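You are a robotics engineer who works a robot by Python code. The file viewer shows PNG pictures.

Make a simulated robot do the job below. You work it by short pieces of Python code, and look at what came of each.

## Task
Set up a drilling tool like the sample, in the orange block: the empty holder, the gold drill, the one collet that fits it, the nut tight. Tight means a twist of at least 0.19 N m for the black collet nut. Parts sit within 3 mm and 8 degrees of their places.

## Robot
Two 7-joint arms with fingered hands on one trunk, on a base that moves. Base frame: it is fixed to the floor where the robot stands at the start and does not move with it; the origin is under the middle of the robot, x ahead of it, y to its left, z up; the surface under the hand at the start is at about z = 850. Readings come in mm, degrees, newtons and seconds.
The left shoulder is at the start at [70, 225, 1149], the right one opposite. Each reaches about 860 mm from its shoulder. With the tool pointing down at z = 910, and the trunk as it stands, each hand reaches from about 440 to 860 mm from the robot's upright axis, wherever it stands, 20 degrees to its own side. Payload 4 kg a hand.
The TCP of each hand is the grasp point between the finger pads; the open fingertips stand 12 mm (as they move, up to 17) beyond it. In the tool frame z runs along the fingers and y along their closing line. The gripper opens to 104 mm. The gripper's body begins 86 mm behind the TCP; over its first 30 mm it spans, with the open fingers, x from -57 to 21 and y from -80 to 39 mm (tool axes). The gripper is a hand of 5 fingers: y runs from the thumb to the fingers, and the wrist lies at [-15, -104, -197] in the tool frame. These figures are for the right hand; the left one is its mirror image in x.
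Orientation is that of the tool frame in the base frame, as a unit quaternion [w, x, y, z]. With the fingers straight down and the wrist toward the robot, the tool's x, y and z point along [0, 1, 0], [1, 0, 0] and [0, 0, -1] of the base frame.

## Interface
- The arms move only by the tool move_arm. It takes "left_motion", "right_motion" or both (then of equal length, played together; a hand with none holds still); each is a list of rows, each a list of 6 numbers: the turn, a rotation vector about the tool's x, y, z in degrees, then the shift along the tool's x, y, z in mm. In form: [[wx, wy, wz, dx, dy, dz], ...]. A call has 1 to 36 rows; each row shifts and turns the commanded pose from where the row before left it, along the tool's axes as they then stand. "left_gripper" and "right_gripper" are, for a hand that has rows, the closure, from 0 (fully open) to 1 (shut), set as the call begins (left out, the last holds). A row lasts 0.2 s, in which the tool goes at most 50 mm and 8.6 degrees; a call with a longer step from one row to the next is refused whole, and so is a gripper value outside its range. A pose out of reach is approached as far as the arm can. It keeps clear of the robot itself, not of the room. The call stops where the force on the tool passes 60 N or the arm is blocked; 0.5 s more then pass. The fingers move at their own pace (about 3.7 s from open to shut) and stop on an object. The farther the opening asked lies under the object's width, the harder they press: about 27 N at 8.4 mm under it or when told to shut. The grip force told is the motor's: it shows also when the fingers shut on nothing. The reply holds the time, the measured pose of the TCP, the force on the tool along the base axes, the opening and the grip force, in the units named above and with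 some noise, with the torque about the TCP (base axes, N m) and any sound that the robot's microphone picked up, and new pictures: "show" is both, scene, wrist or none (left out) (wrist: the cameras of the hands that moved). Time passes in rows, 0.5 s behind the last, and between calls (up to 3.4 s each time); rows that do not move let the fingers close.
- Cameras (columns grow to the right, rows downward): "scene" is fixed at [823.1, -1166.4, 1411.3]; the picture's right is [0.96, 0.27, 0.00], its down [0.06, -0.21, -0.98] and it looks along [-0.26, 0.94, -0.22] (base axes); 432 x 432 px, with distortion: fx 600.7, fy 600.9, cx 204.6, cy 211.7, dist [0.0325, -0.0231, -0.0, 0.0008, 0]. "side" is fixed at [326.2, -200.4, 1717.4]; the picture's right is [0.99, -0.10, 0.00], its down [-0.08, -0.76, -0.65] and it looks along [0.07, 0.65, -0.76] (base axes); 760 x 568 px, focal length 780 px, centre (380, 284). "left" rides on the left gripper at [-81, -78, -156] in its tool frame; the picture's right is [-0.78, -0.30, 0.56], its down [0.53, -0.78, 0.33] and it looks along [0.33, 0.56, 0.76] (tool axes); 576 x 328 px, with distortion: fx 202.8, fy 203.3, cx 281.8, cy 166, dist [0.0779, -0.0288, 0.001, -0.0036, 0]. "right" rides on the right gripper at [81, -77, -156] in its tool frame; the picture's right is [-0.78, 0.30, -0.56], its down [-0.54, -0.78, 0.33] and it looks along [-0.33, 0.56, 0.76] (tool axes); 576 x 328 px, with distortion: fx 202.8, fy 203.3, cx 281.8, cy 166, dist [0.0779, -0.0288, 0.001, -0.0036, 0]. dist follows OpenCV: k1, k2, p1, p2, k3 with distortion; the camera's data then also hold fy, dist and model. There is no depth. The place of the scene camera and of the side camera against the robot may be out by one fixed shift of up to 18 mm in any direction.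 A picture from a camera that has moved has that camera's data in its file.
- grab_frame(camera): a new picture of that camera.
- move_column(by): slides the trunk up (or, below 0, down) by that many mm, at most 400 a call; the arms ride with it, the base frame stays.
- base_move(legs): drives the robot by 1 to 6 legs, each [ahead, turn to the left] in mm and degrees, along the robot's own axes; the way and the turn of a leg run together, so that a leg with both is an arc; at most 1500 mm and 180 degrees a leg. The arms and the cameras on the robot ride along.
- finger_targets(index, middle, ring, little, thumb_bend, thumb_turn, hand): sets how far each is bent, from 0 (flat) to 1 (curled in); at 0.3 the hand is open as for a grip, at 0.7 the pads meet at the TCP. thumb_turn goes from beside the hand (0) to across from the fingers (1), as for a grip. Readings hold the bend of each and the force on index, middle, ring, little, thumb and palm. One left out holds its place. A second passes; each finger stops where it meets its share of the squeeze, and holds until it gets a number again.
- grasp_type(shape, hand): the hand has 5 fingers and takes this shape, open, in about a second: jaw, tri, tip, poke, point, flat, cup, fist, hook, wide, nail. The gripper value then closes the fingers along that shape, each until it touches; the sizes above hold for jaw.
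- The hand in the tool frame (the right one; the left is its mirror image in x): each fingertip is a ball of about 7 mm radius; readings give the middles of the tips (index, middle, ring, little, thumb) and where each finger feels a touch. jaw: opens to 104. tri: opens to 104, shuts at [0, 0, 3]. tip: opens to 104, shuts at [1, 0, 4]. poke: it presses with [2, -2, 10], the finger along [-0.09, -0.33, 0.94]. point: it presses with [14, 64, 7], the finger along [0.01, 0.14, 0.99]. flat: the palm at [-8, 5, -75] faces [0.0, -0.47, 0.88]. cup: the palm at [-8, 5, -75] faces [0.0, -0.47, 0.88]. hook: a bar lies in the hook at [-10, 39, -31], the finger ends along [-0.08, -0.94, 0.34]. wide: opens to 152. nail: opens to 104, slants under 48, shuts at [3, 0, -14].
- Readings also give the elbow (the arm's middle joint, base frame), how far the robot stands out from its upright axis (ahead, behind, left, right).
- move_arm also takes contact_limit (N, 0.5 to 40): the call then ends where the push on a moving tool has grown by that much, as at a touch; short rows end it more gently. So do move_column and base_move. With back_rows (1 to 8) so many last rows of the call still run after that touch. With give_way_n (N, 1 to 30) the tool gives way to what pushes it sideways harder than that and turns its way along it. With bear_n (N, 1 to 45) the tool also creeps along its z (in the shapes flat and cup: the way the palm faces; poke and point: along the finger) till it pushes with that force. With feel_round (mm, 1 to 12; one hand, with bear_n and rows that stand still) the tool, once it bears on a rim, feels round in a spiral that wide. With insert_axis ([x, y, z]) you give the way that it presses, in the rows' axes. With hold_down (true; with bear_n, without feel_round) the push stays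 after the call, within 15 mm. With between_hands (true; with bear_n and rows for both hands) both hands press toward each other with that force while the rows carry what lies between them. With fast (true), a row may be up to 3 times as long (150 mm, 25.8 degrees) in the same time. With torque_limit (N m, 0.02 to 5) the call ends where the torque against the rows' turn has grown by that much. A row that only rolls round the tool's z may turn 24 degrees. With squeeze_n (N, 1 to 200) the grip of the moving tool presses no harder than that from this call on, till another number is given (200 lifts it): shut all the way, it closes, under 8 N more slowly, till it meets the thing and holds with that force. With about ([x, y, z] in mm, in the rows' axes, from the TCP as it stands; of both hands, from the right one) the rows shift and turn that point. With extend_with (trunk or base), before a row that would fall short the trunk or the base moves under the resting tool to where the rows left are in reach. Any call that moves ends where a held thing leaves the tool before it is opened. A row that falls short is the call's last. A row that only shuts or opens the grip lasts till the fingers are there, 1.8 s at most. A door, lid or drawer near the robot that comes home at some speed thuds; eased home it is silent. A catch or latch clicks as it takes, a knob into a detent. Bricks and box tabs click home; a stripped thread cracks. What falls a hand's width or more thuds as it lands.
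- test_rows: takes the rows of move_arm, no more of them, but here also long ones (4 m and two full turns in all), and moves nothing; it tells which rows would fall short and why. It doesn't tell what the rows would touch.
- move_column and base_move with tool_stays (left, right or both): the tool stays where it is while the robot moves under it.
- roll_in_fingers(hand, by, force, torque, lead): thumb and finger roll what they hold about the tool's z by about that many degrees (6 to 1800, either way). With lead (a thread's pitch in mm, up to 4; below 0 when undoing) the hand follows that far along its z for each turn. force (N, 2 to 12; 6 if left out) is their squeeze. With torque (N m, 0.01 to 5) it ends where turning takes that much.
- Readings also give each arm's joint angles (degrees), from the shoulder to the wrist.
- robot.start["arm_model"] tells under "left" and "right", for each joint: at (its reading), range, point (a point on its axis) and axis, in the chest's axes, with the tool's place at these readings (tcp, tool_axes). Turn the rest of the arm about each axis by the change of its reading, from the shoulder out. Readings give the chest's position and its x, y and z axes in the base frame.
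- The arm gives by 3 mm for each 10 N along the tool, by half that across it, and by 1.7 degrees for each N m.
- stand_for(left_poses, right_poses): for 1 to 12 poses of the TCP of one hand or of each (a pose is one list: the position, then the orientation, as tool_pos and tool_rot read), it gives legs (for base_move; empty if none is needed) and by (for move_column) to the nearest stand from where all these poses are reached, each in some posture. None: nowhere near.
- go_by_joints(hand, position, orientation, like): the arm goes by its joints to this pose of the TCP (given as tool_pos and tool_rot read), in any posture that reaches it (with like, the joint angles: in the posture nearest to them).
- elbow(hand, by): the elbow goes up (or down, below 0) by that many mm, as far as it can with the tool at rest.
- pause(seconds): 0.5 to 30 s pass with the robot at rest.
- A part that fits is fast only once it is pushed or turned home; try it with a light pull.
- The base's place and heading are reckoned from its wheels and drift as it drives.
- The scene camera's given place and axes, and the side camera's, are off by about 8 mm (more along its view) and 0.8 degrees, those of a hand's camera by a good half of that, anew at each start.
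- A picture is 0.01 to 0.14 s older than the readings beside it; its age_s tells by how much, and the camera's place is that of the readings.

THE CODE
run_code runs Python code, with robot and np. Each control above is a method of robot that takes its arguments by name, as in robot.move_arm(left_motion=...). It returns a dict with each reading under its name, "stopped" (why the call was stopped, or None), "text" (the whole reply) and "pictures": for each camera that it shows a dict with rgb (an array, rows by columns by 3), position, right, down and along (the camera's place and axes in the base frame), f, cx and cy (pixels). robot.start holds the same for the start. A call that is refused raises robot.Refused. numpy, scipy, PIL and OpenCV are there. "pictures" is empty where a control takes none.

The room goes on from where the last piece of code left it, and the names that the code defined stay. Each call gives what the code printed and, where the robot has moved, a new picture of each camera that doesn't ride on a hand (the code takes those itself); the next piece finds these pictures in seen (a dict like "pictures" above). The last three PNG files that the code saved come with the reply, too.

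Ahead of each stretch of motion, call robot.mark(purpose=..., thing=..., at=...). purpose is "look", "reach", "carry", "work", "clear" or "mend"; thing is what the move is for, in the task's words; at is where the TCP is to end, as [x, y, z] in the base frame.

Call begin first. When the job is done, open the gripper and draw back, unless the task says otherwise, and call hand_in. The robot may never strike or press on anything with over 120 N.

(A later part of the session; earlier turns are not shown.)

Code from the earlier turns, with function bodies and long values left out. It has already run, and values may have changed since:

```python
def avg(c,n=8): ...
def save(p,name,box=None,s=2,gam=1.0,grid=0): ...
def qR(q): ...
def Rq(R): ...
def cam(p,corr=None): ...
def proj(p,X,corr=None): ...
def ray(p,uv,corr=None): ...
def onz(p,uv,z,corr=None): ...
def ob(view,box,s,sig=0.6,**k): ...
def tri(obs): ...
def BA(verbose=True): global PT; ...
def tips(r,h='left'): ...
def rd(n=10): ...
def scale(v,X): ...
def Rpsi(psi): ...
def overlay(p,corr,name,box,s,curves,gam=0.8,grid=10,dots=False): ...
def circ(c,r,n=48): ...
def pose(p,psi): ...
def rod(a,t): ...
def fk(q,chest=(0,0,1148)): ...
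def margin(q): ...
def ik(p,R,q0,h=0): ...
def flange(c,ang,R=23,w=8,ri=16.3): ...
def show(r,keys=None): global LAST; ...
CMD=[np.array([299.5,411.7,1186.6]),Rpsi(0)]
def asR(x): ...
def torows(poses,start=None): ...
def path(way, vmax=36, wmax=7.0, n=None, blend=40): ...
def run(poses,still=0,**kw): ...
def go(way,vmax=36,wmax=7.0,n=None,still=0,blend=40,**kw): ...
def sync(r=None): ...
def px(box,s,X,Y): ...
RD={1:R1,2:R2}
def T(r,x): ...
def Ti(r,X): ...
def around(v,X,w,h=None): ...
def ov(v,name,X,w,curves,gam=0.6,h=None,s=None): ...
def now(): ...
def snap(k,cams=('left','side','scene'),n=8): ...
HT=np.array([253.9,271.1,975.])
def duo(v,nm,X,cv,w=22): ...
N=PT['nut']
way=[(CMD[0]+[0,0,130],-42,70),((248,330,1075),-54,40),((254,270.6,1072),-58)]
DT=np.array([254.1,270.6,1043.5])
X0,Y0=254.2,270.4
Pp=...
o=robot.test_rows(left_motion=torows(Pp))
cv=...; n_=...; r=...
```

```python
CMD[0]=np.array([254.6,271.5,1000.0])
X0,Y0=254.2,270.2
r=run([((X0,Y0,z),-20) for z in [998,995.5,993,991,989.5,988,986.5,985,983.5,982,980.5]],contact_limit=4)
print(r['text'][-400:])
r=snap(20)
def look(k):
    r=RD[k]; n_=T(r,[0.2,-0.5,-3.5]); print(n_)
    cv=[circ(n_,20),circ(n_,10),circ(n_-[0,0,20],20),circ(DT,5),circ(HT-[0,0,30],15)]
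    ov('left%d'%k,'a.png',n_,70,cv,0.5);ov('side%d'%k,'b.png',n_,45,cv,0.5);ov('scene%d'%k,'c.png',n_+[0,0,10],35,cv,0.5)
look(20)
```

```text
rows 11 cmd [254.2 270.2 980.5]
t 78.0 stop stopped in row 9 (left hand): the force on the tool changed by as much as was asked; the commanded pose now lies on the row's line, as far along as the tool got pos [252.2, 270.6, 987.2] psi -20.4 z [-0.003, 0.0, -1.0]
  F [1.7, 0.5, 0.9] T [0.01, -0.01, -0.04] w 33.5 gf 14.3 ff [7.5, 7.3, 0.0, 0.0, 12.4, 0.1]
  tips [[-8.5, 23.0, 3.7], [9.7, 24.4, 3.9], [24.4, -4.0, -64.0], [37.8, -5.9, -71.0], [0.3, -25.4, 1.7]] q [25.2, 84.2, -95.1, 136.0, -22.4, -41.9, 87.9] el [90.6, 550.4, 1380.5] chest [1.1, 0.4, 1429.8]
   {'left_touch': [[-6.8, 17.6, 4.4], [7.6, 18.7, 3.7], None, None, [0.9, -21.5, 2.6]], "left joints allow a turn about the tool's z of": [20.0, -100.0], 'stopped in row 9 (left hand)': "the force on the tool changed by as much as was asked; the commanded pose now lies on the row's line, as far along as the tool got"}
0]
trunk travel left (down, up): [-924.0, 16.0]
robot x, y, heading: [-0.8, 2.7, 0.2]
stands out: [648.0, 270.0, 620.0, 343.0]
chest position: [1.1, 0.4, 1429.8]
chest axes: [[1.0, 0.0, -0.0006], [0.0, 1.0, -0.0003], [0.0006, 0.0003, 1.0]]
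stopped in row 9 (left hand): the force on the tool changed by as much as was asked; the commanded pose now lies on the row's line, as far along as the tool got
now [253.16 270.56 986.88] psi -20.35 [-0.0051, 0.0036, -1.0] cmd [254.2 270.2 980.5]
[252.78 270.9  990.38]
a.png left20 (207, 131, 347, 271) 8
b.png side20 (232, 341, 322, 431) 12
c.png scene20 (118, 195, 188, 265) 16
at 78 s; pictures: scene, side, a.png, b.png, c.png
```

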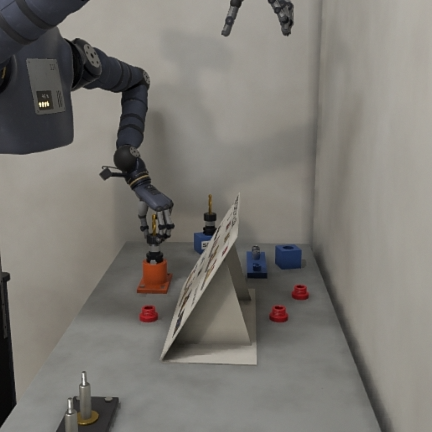

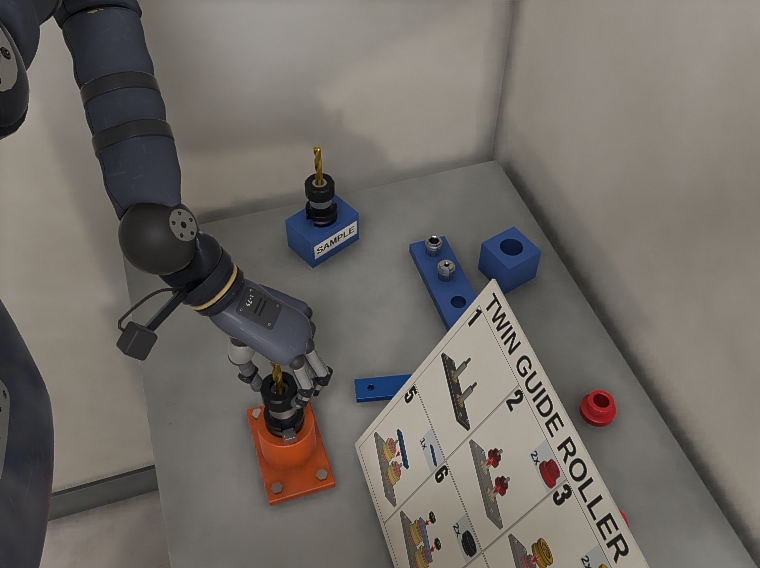

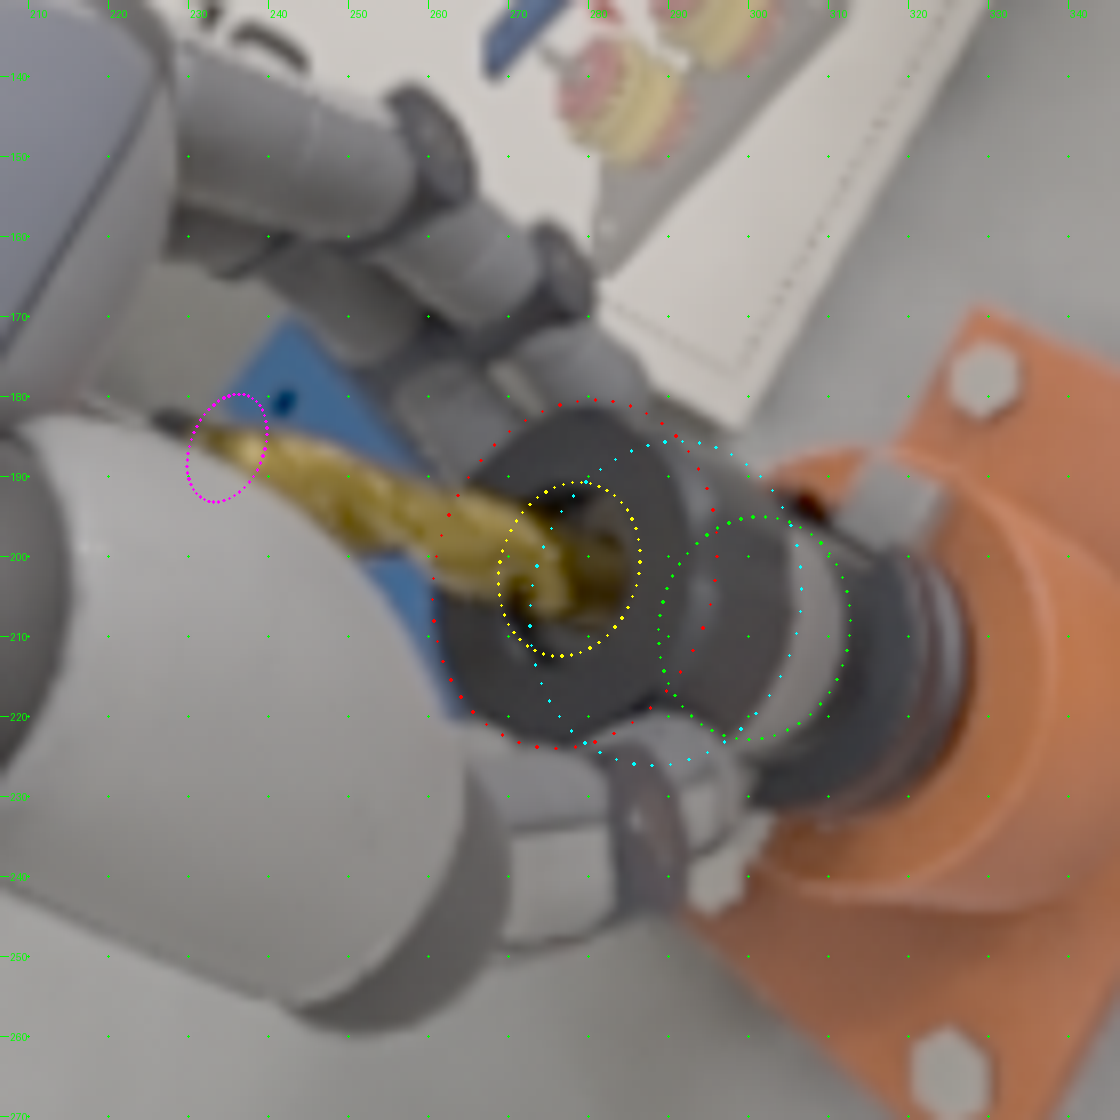

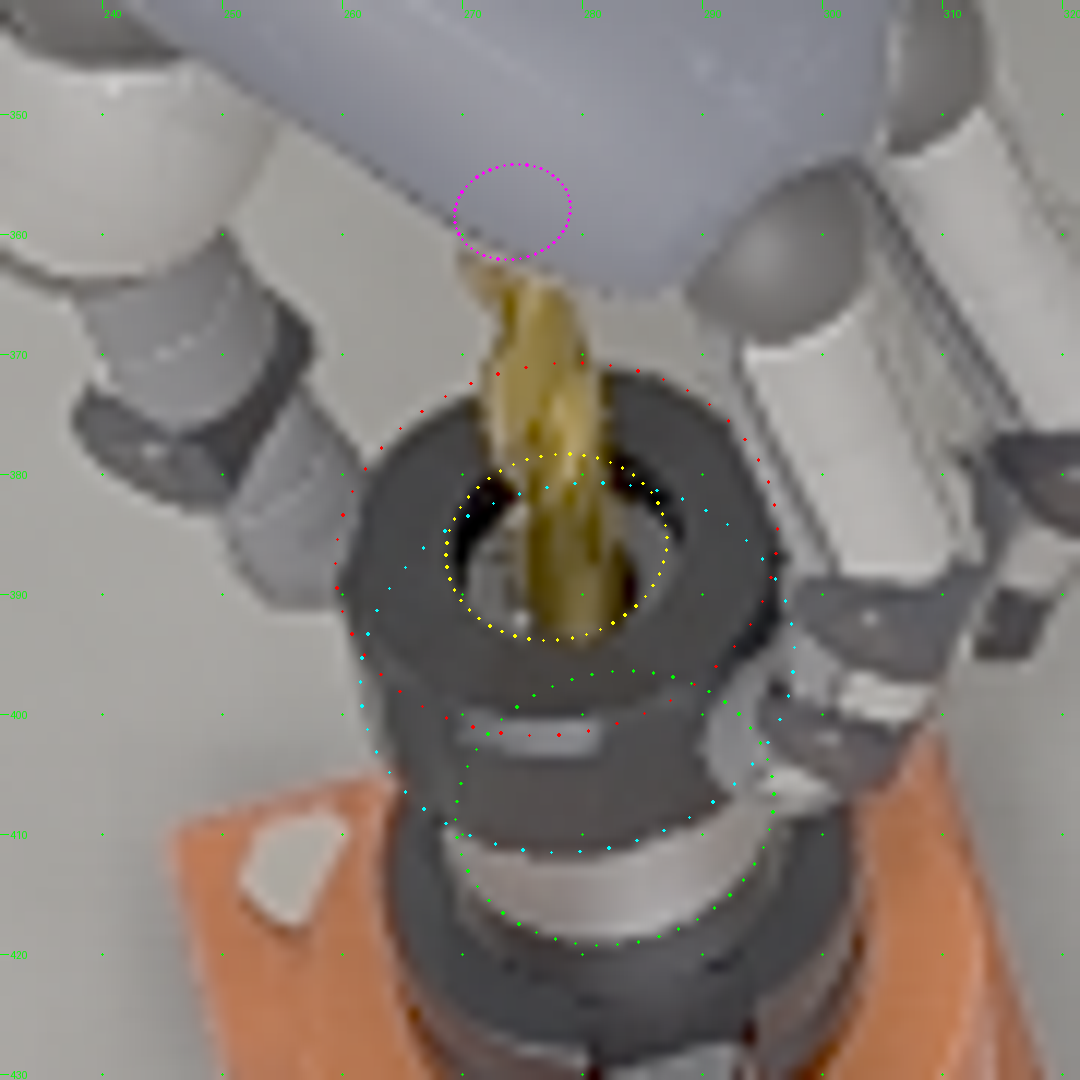

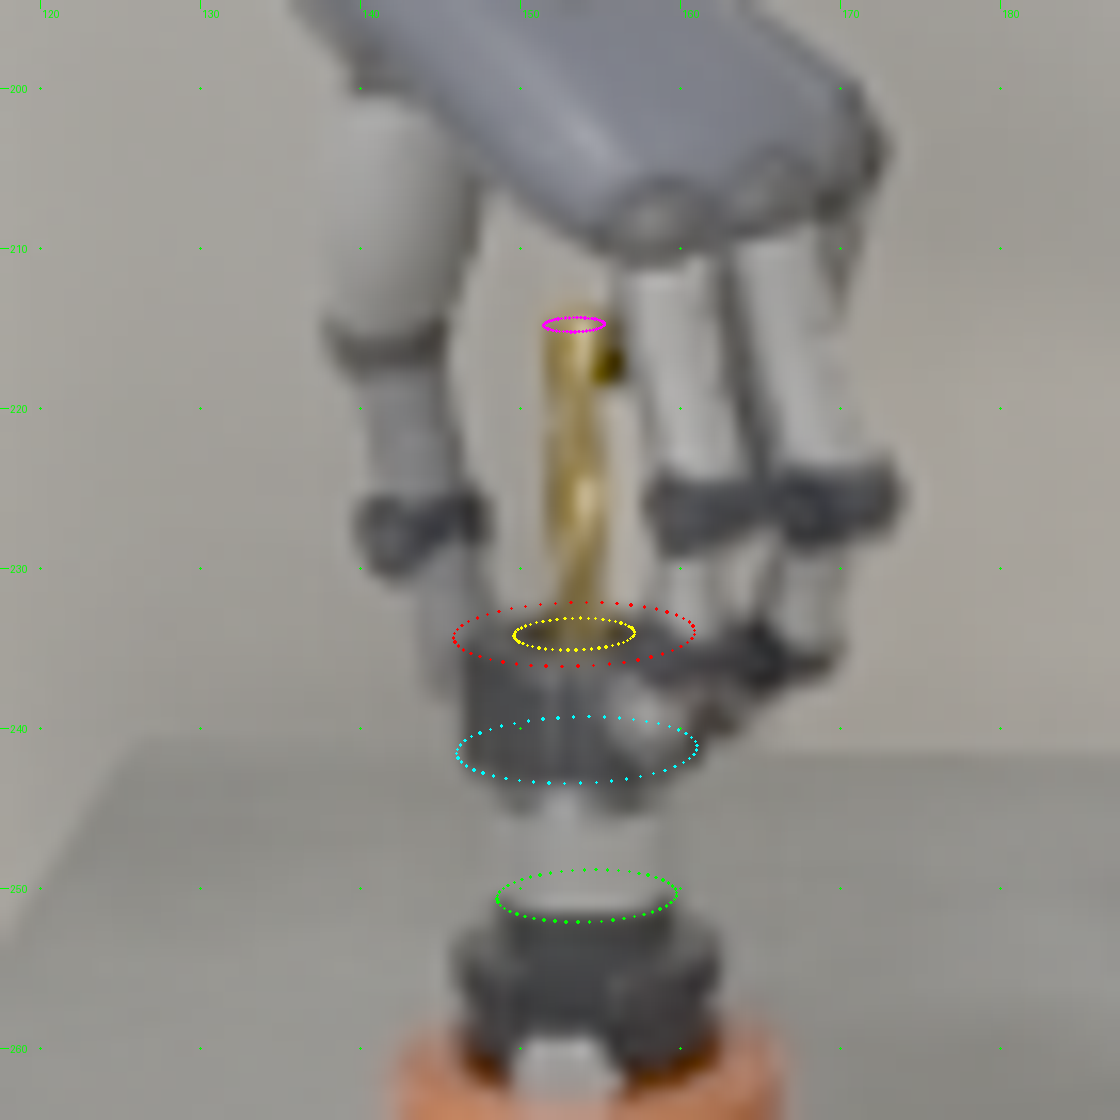

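```python
CMD[:]=[np.array([252.9,270.6,987.0]),Rpsi(-20.2)]
def psi_of(R): return np.degrees(np.arctan2(R[1,1],R[0,1]))
def turn(p,psi0,psi1,step=10):
    n=int(np.ceil(abs(psi1-psi0)/step))+1; w=np.ones(n); w[0]=w[-1]=0.5; s=np.cumsum(w)/w.sum()
    return [(CMD[0]+(np.array(p)-CMD[0])*t,psi0+(psi1-psi0)*t) for t in s]
Pp=turn((253.8,270.4,987),-20.2,-170)
o=robot.test_rows(left_motion=torows(Pp)); print(o['text'])
if o['text'].startswith('every row'):
    robot.mark(purpose='work',thing='black collet nut',at=[254,270,985])
    r=run(Pp,bear_n=3,torque_limit=0.15)
    r=snap(21); look(21)
```

```text
every row is in reach
left fingertips at the last pose, as now bent (base frame): [[230.0, 274.0, 983.0], [232.0, 257.0, 983.0], [262.0, 246.0, 1052.0], [266.0, 234.0, 1058.0], [280.0, 274.0, 984.0]]
rows 16 cmd [253.8 270.4 987. ]
t 81.6 stop None pos [253.3, 268.0, 986.6] psi -169.9 z [0.0, -0.006, -1.0]
  F [1.2, 1.9, 3.4] T [0.02, -0.06, 0.02] w 32.1 gf 14.0 ff [7.1, 6.4, 0.1, 0.1, 14.6, 0.0]
  tips [[-8.5, 23.0, 3.7], [8.1, 22.5, 4.4], [24.4, -4.0, -64.0], [37.8, -5.9, -71.0], [-0.6, -26.3, 2.6]] q [57.8, 61.5, -100.0, 114.1, 93.4, -78.5, -120.2] el [215.7, 502.8, 1333.2] chest [-0.5, -0.9, 1430.4]
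   {'left_touch': [[-8.2, 18.2, 4.3], [8.1, 17.7, 3.4], None, None, [0.9, -20.9, 3.3]], "left joints allow a turn about the tool's z of": [120.0, -100.0]}
now [251.6  267.52 986.61] psi -169.81 [-0.0002, -0.0051, -1.0] cmd [253.8 270.4 987. ]
[252.13 267.43 990.11]
a.png left21 (207, 131, 347, 271) 8
b.png side21 (232, 343, 322, 433) 12
c.png scene21 (117, 195, 187, 265) 16
at 82 s; pictures: scene, side, a.png, b.png, c.png
```

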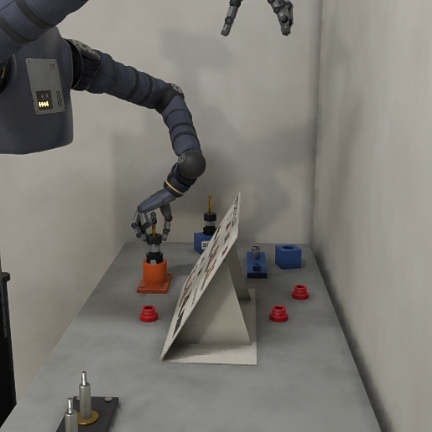

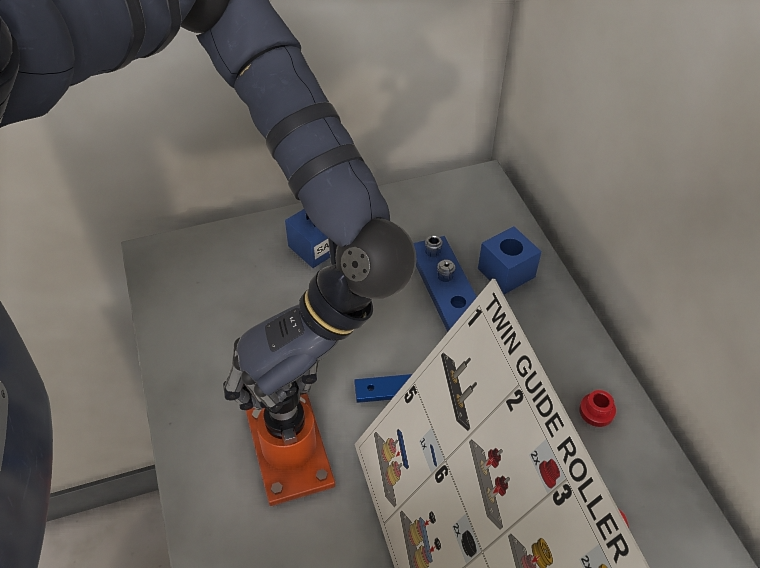

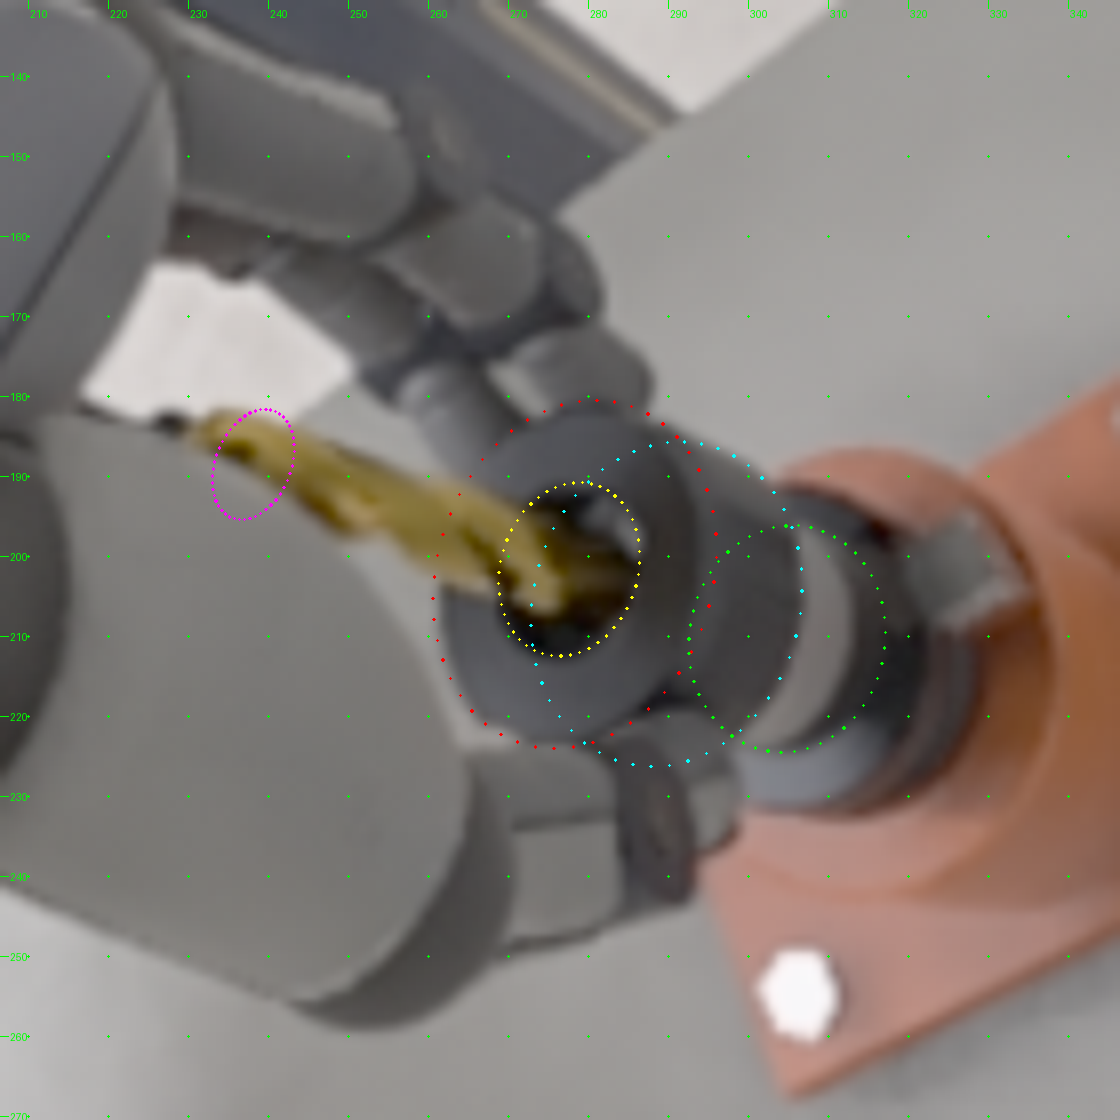

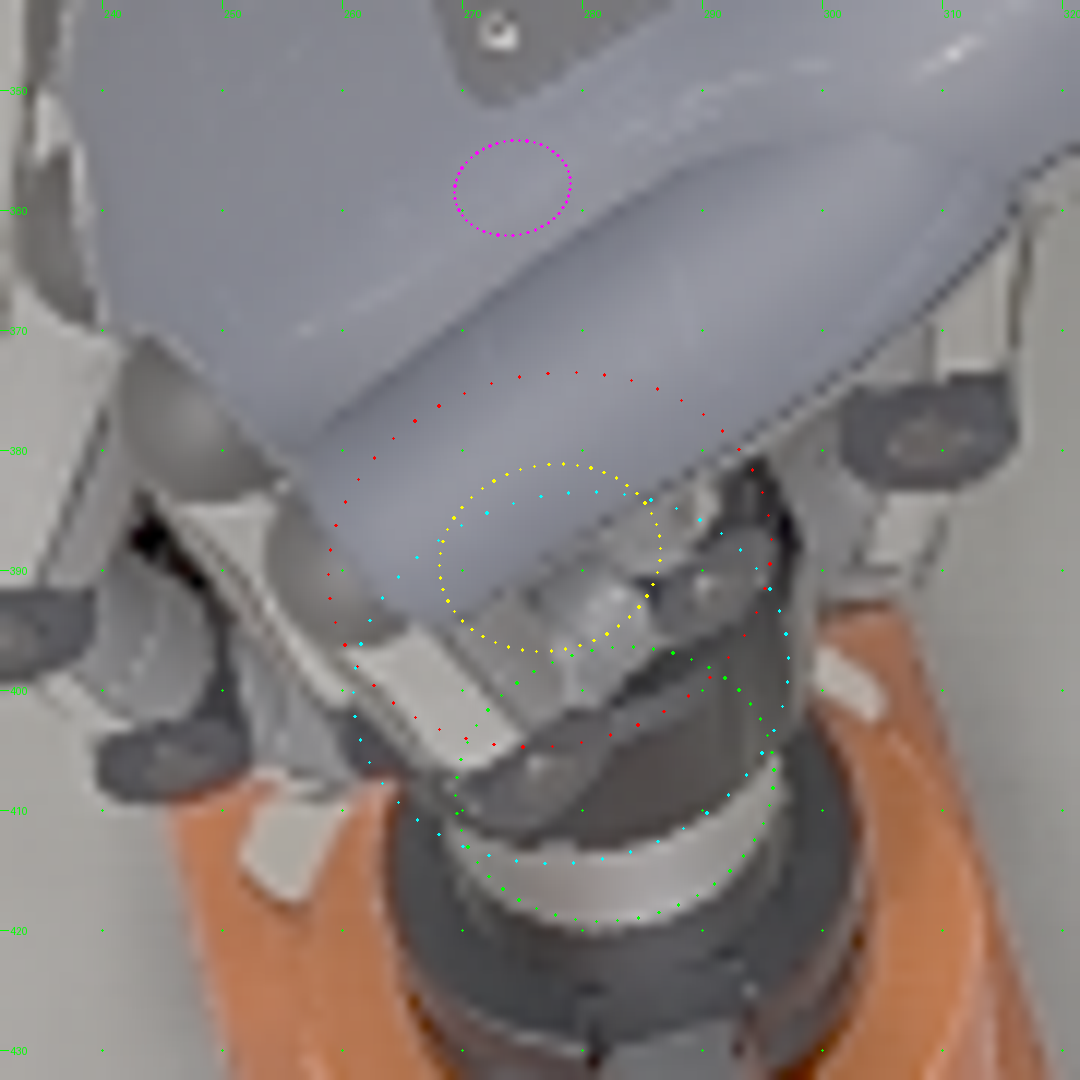

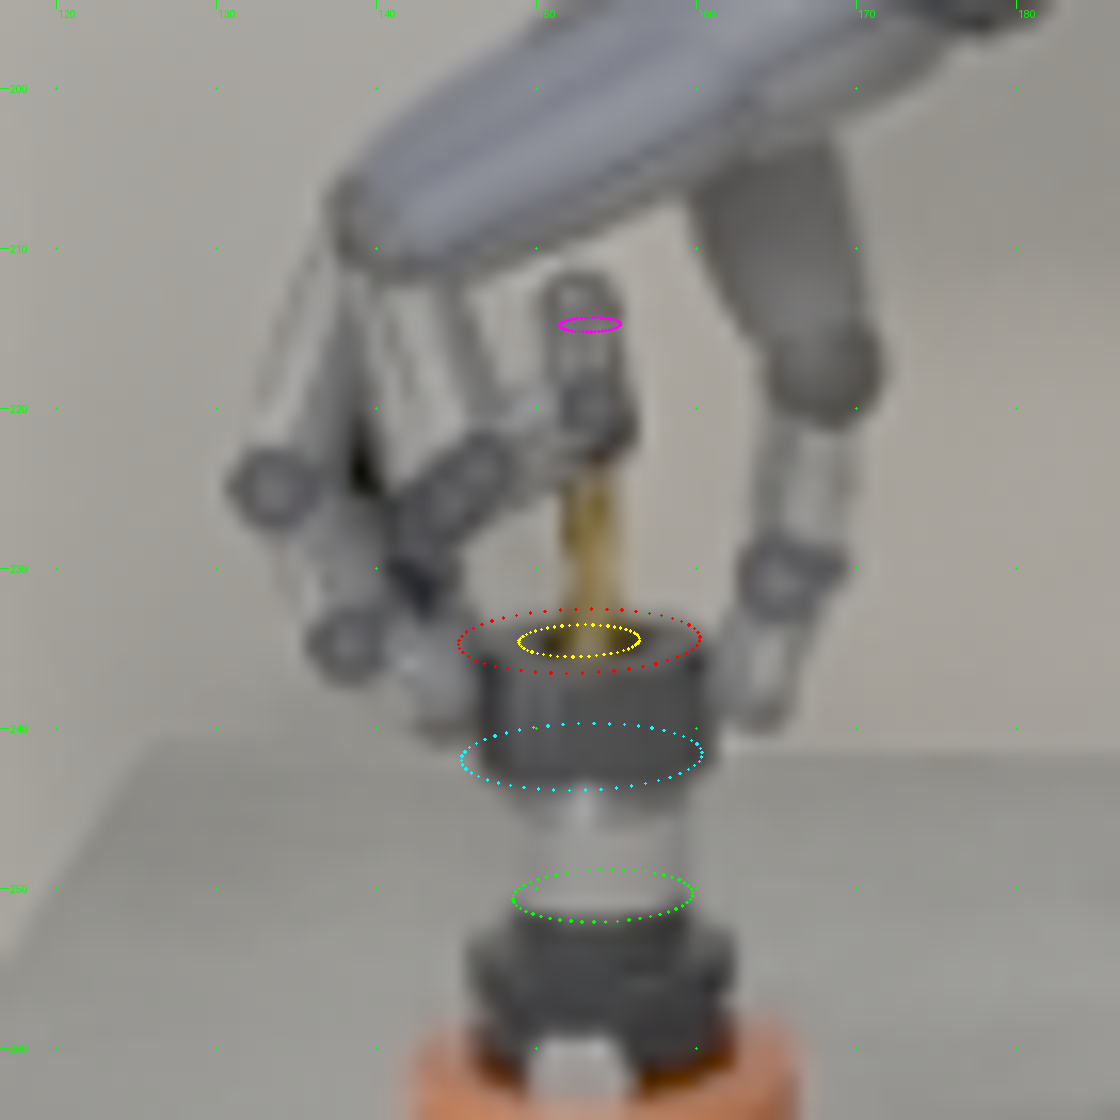

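```python
def back(psi=-5,z=None,sq=14,xy=(253.9,270.7)):
    robot.mark(purpose='work',thing='black collet nut',at=[254,270,round(float(CMD[0][2]))])
    r=run([],still=1,left_gripper=0.48)
    assert r['left_grip_width']>46
    p0=psi_of(CMD[1]); p0=p0-360 if p0>60 else p0
    Pp=turn((xy[0],xy[1],z or CMD[0][2]),p0,psi,20)
    o=robot.test_rows(left_motion=torows(Pp)); assert o['text'].startswith('every row'),o['text']
    r=run(Pp); assert r['stopped'] is None
    return r
CMD[0]=np.array([253.2,269.2,986.0])
r=back()
assert np.linalg.norm(np.array(r['left_tool_pos'])-[254,270.6,986])<4.5
r=run([],still=2,left_gripper=1.0,squeeze_n=14)
r=snap(22,n=6)
Pp=turn(CMD[0]+[0.3,0.8,0],-5,-185,12)
o=robot.test_rows(left_motion=torows(Pp)); print(o['text'])
if o['text'].startswith('every row'):
    r=run(Pp,bear_n=3,torque_limit=0.15)
    r=snap(23); look(23)
ov('side22','b.png',np.array([254,270.6,985]),35,[circ([254,270.6,990],20),circ([254,270.6,970],20)],0.5)
```

```text
rows 1 cmd [253.2 269.2 986. ]
t 84.0 stop None pos [253.6, 268.4, 986.6] psi -169.9 z [0.0, -0.006, -1.0]
  F [0.2, 0.2, 0.6] T [0.01, 0.03, -0.01] w 54.5 gf 0.1 ff [0.0, 0.1, 0.1, 0.1, 0.1, 0.1]
  tips [[-8.6, 34.4, 3.7], [7.7, 34.3, 4.0], [25.0, -7.3, -57.3], [36.9, -8.3, -62.5], [-0.9, -35.3, 3.3]] q [57.7, 61.6, -99.9, 114.1, 93.4, -78.6, -120.3] el [216.7, 504.3, 1334.8] chest [0.5, -0.2, 1428.5]
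   {'left_mean force': [-0.13, 0.39, 0.2], 'right_mean force': [0.16, -0.14, 0.04], "left joints allow a turn about the tool's z of": [120.0, -100.0]}
rows 10 cmd [253.9 270.7 986. ]
t 87.2 stop None pos [254.9, 270.8, 986.1] psi -4.8 z [0.003, -0.003, -1.0]
  F [0.2, 0.7, -0.1] T [-0.01, 0.0, -0.02] w 54.1 gf 0.0 ff [0.0, 0.0, 0.0, 0.0, 0.1, 0.0]
  tips [[-8.6, 34.4, 3.7], [7.7, 34.3, 4.0], [24.9, -6.5, -56.0], [36.7, -7.8, -62.2], [-0.9, -35.3, 3.3]] q [4.8, 79.8, -75.4, 137.9, -21.7, -55.8, 95.2] el [81.5, 546.0, 1351.5] chest [0.5, -0.3, 1428.4]
   {"left joints allow a turn about the tool's z of": [40.0, -70.0]}
rows 2 cmd [253.9 270.7 986. ]
t 89.1 stop None pos [254.9, 270.3, 985.7] psi -4.9 z [0.003, -0.003, -1.0]
  F [1.2, -0.3, -0.4] T [-0.02, -0.06, -0.02] w 32.7 gf 11.3 ff [6.4, 4.1, 0.1, 0.0, 9.6, 0.0]
  tips [[-9.3, 22.0, 4.6], [8.8, 21.5, 3.6], [24.9, -6.2, -61.7], [36.1, -8.7, -66.8], [-0.2, -28.1, 3.1]] q [4.8, 79.7, -75.5, 137.8, -21.8, -55.8, 95.2] el [80.6, 546.1, 1352.5] chest [0.6, -0.3, 1428.4]
   {'left_mean force': [0.34, -0.14, 0.1], 'left_touch': [[-7.8, 18.4, 3.3], [6.3, 17.0, 4.5], None, None, [-0.1, -22.8, 3.0]], 'right_mean force': [0.03, -0.04, 0.17], "left joints allow a turn about the tool's z of": [40.0, -70.0]}
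now [254.87 270.12 986.41] psi -4.93 [0.0027, -0.0017, -1.0] cmd [253.9 270.7 986. ]
every row is in reach
left fingertips at the last pose, as now bent (base frame): [[234.0, 282.0, 981.0], [233.0, 264.0, 981.0], [260.0, 246.0, 1046.0], [260.0, 235.0, 1052.0], [283.0, 269.0, 982.0]]
rows 16 cmd [254.2 271.5 986. ]
t 92.7 stop None pos [253.1, 269.1, 984.1] psi 175.1 z [-0.004, -0.001, -1.0]
  F [-4.0, -3.8, 3.6] T [-0.02, 0.01, 0.08] w 31.9 gf 14.0 ff [9.4, 7.3, 0.0, 0.0, 12.2, 0.1]
  tips [[-8.9, 23.1, 3.8], [8.7, 21.0, 3.0], [24.5, -5.3, -66.3], [37.5, -6.4, -71.0], [1.3, -26.1, 3.2]] q [46.0, 58.0, -86.2, 114.5, 84.3, -92.0, -127.5] el [209.6, 492.1, 1296.8] chest [-0.2, -1.2, 1428.2]
   {'left_touch': [[-9.0, 18.6, 4.2], [7.1, 15.7, 3.7], None, None, [-0.3, -21.4, 2.4]], "left joints allow a turn about the tool's z of": [110.0, -110.0]}
now [251.64 267.15 984.75] psi 175.10 [-0.0009, -0.0034, -1.0] cmd [254.2 271.5 986. ]
[252.12 266.92 988.25]
a.png left23 (207, 131, 347, 271) 8
b.png side23 (232, 345, 322, 435) 12
c.png scene23 (117, 196, 187, 266) 16
b.png side22 (244, 353, 314, 423) 16
at 93 s; pictures: scene, side, a.png, c.png, b.png
```

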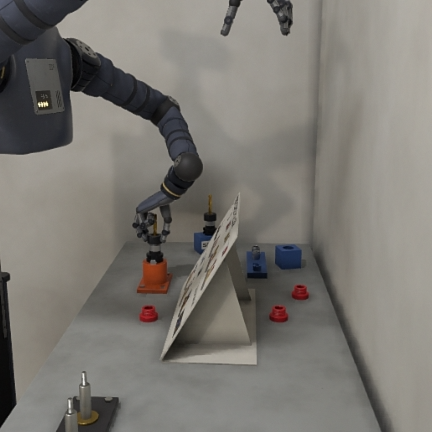

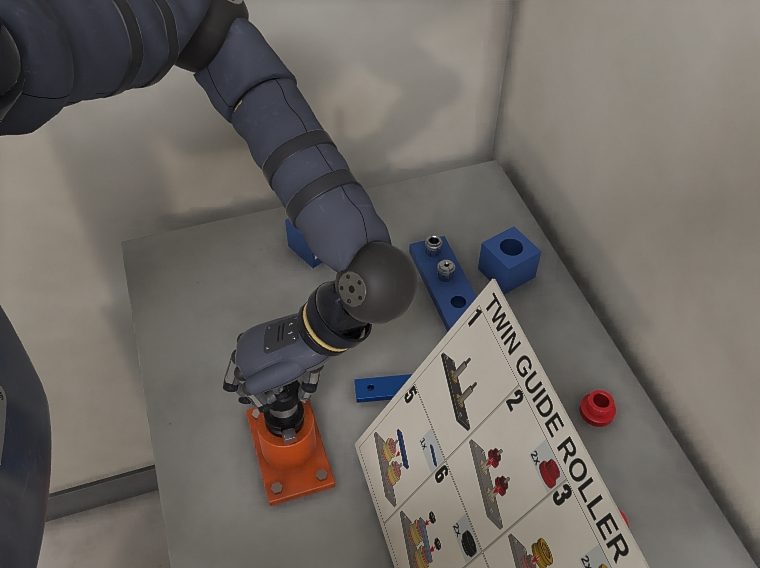

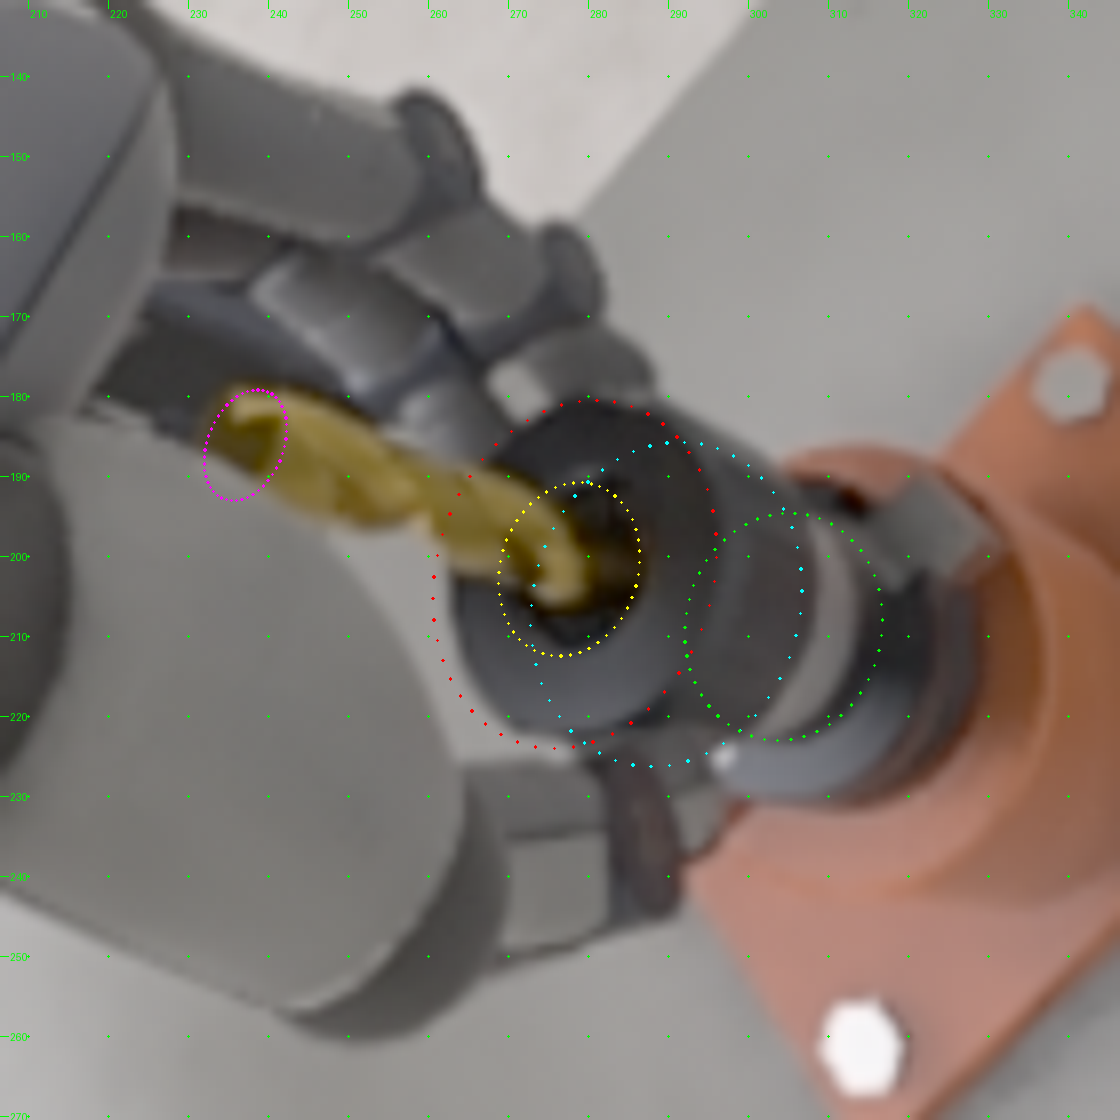

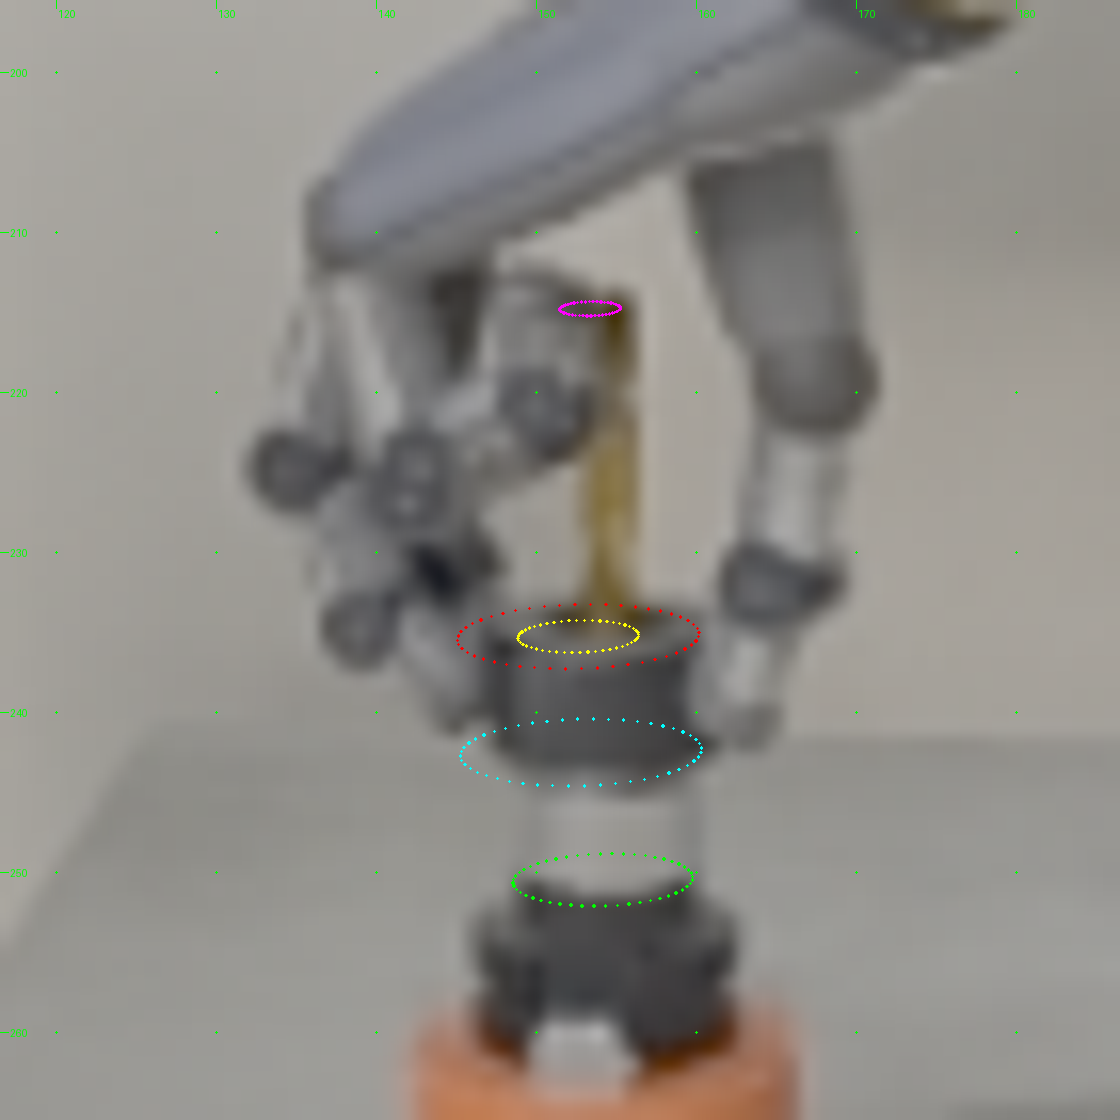

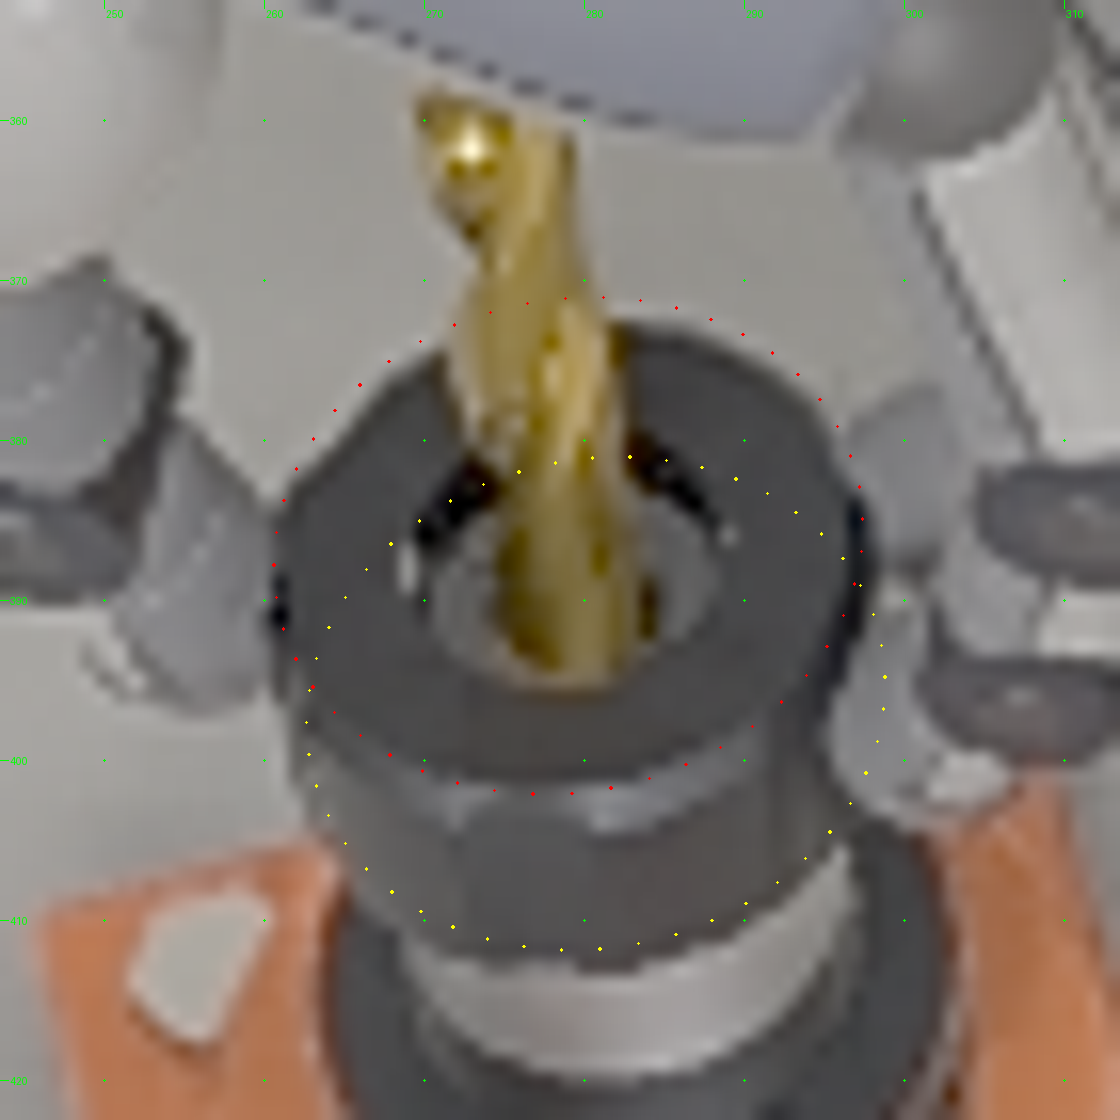

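```python
CMD[0][2]=984.3
r=back(psi=-5,z=983.5,xy=(252.4,270.6))
r=snap(24)
def look2(k,zt=987):
    c=np.array([254,270.6,zt]); cv=[circ(c,19.5),circ(c-[0,0,20],19.5),circ(DT,5),flange(HT-[0,0,39],102.6,22,7.5)]
    ov('side%d'%k,'b.png',c-[0,0,10],48,cv,0.5);ov('scene%d'%k,'c.png',c,35,cv,0.5)
look2(24)
```

```text
rows 1 cmd [254.2 271.5 984.3]
t 95.4 stop None pos [253.1, 268.6, 984.2] psi 174.9 z [-0.006, -0.005, -1.0]
  F [0.2, -0.8, -0.4] T [0.01, 0.0, -0.04] w 54.0 gf 0.0 ff [0.0, 0.1, 0.1, 0.1, 0.1, 0.1]
  tips [[-9.5, 34.9, 3.9], [8.5, 33.6, 4.2], [24.5, -6.1, -57.1], [37.4, -7.3, -62.9], [-0.1, -34.3, 3.1]] q [46.1, 57.8, -86.2, 114.7, 84.4, -92.2, -127.5] el [209.1, 493.7, 1297.2] chest [-0.1, -0.5, 1428.5]
   {'left_mean force': [-0.58, -0.56, -0.09], 'right_mean force': [-0.12, -0.03, -0.08], "left joints allow a turn about the tool's z of": [110.0, -110.0]}
rows 10 cmd [252.4 270.6 983.5]
t 98.7 stop None pos [254.7, 269.8, 982.9] psi -4.8 z [-0.0, -0.003, -1.0]
  F [-0.4, -0.3, -0.1] T [-0.01, 0.01, 0.01] w 54.0 gf 0.1 ff [0.1, 0.0, 0.1, 0.1, 0.0, 0.0]
  tips [[-8.1, 34.1, 2.8], [8.5, 33.6, 4.2], [24.7, -6.8, -55.4], [35.7, -9.0, -61.9], [-0.1, -34.3, 3.1]] q [-15.8, 77.2, -53.5, 137.1, -20.2, -53.8, 89.7] el [57.2, 542.5, 1342.0] chest [-0.4, -0.7, 1428.2]
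   {"left joints allow a turn about the tool's z of": [40.0, -110.0]}
now [253.5  270.8  982.38] psi -4.89 [-0.0026, -0.0028, -1.0] cmd [252.4 270.6 983.5]
b.png side24 (232, 344, 328, 440) 11
c.png scene24 (118, 200, 188, 270) 16
at 99 s; pictures: scene, side, b.png, c.png
```

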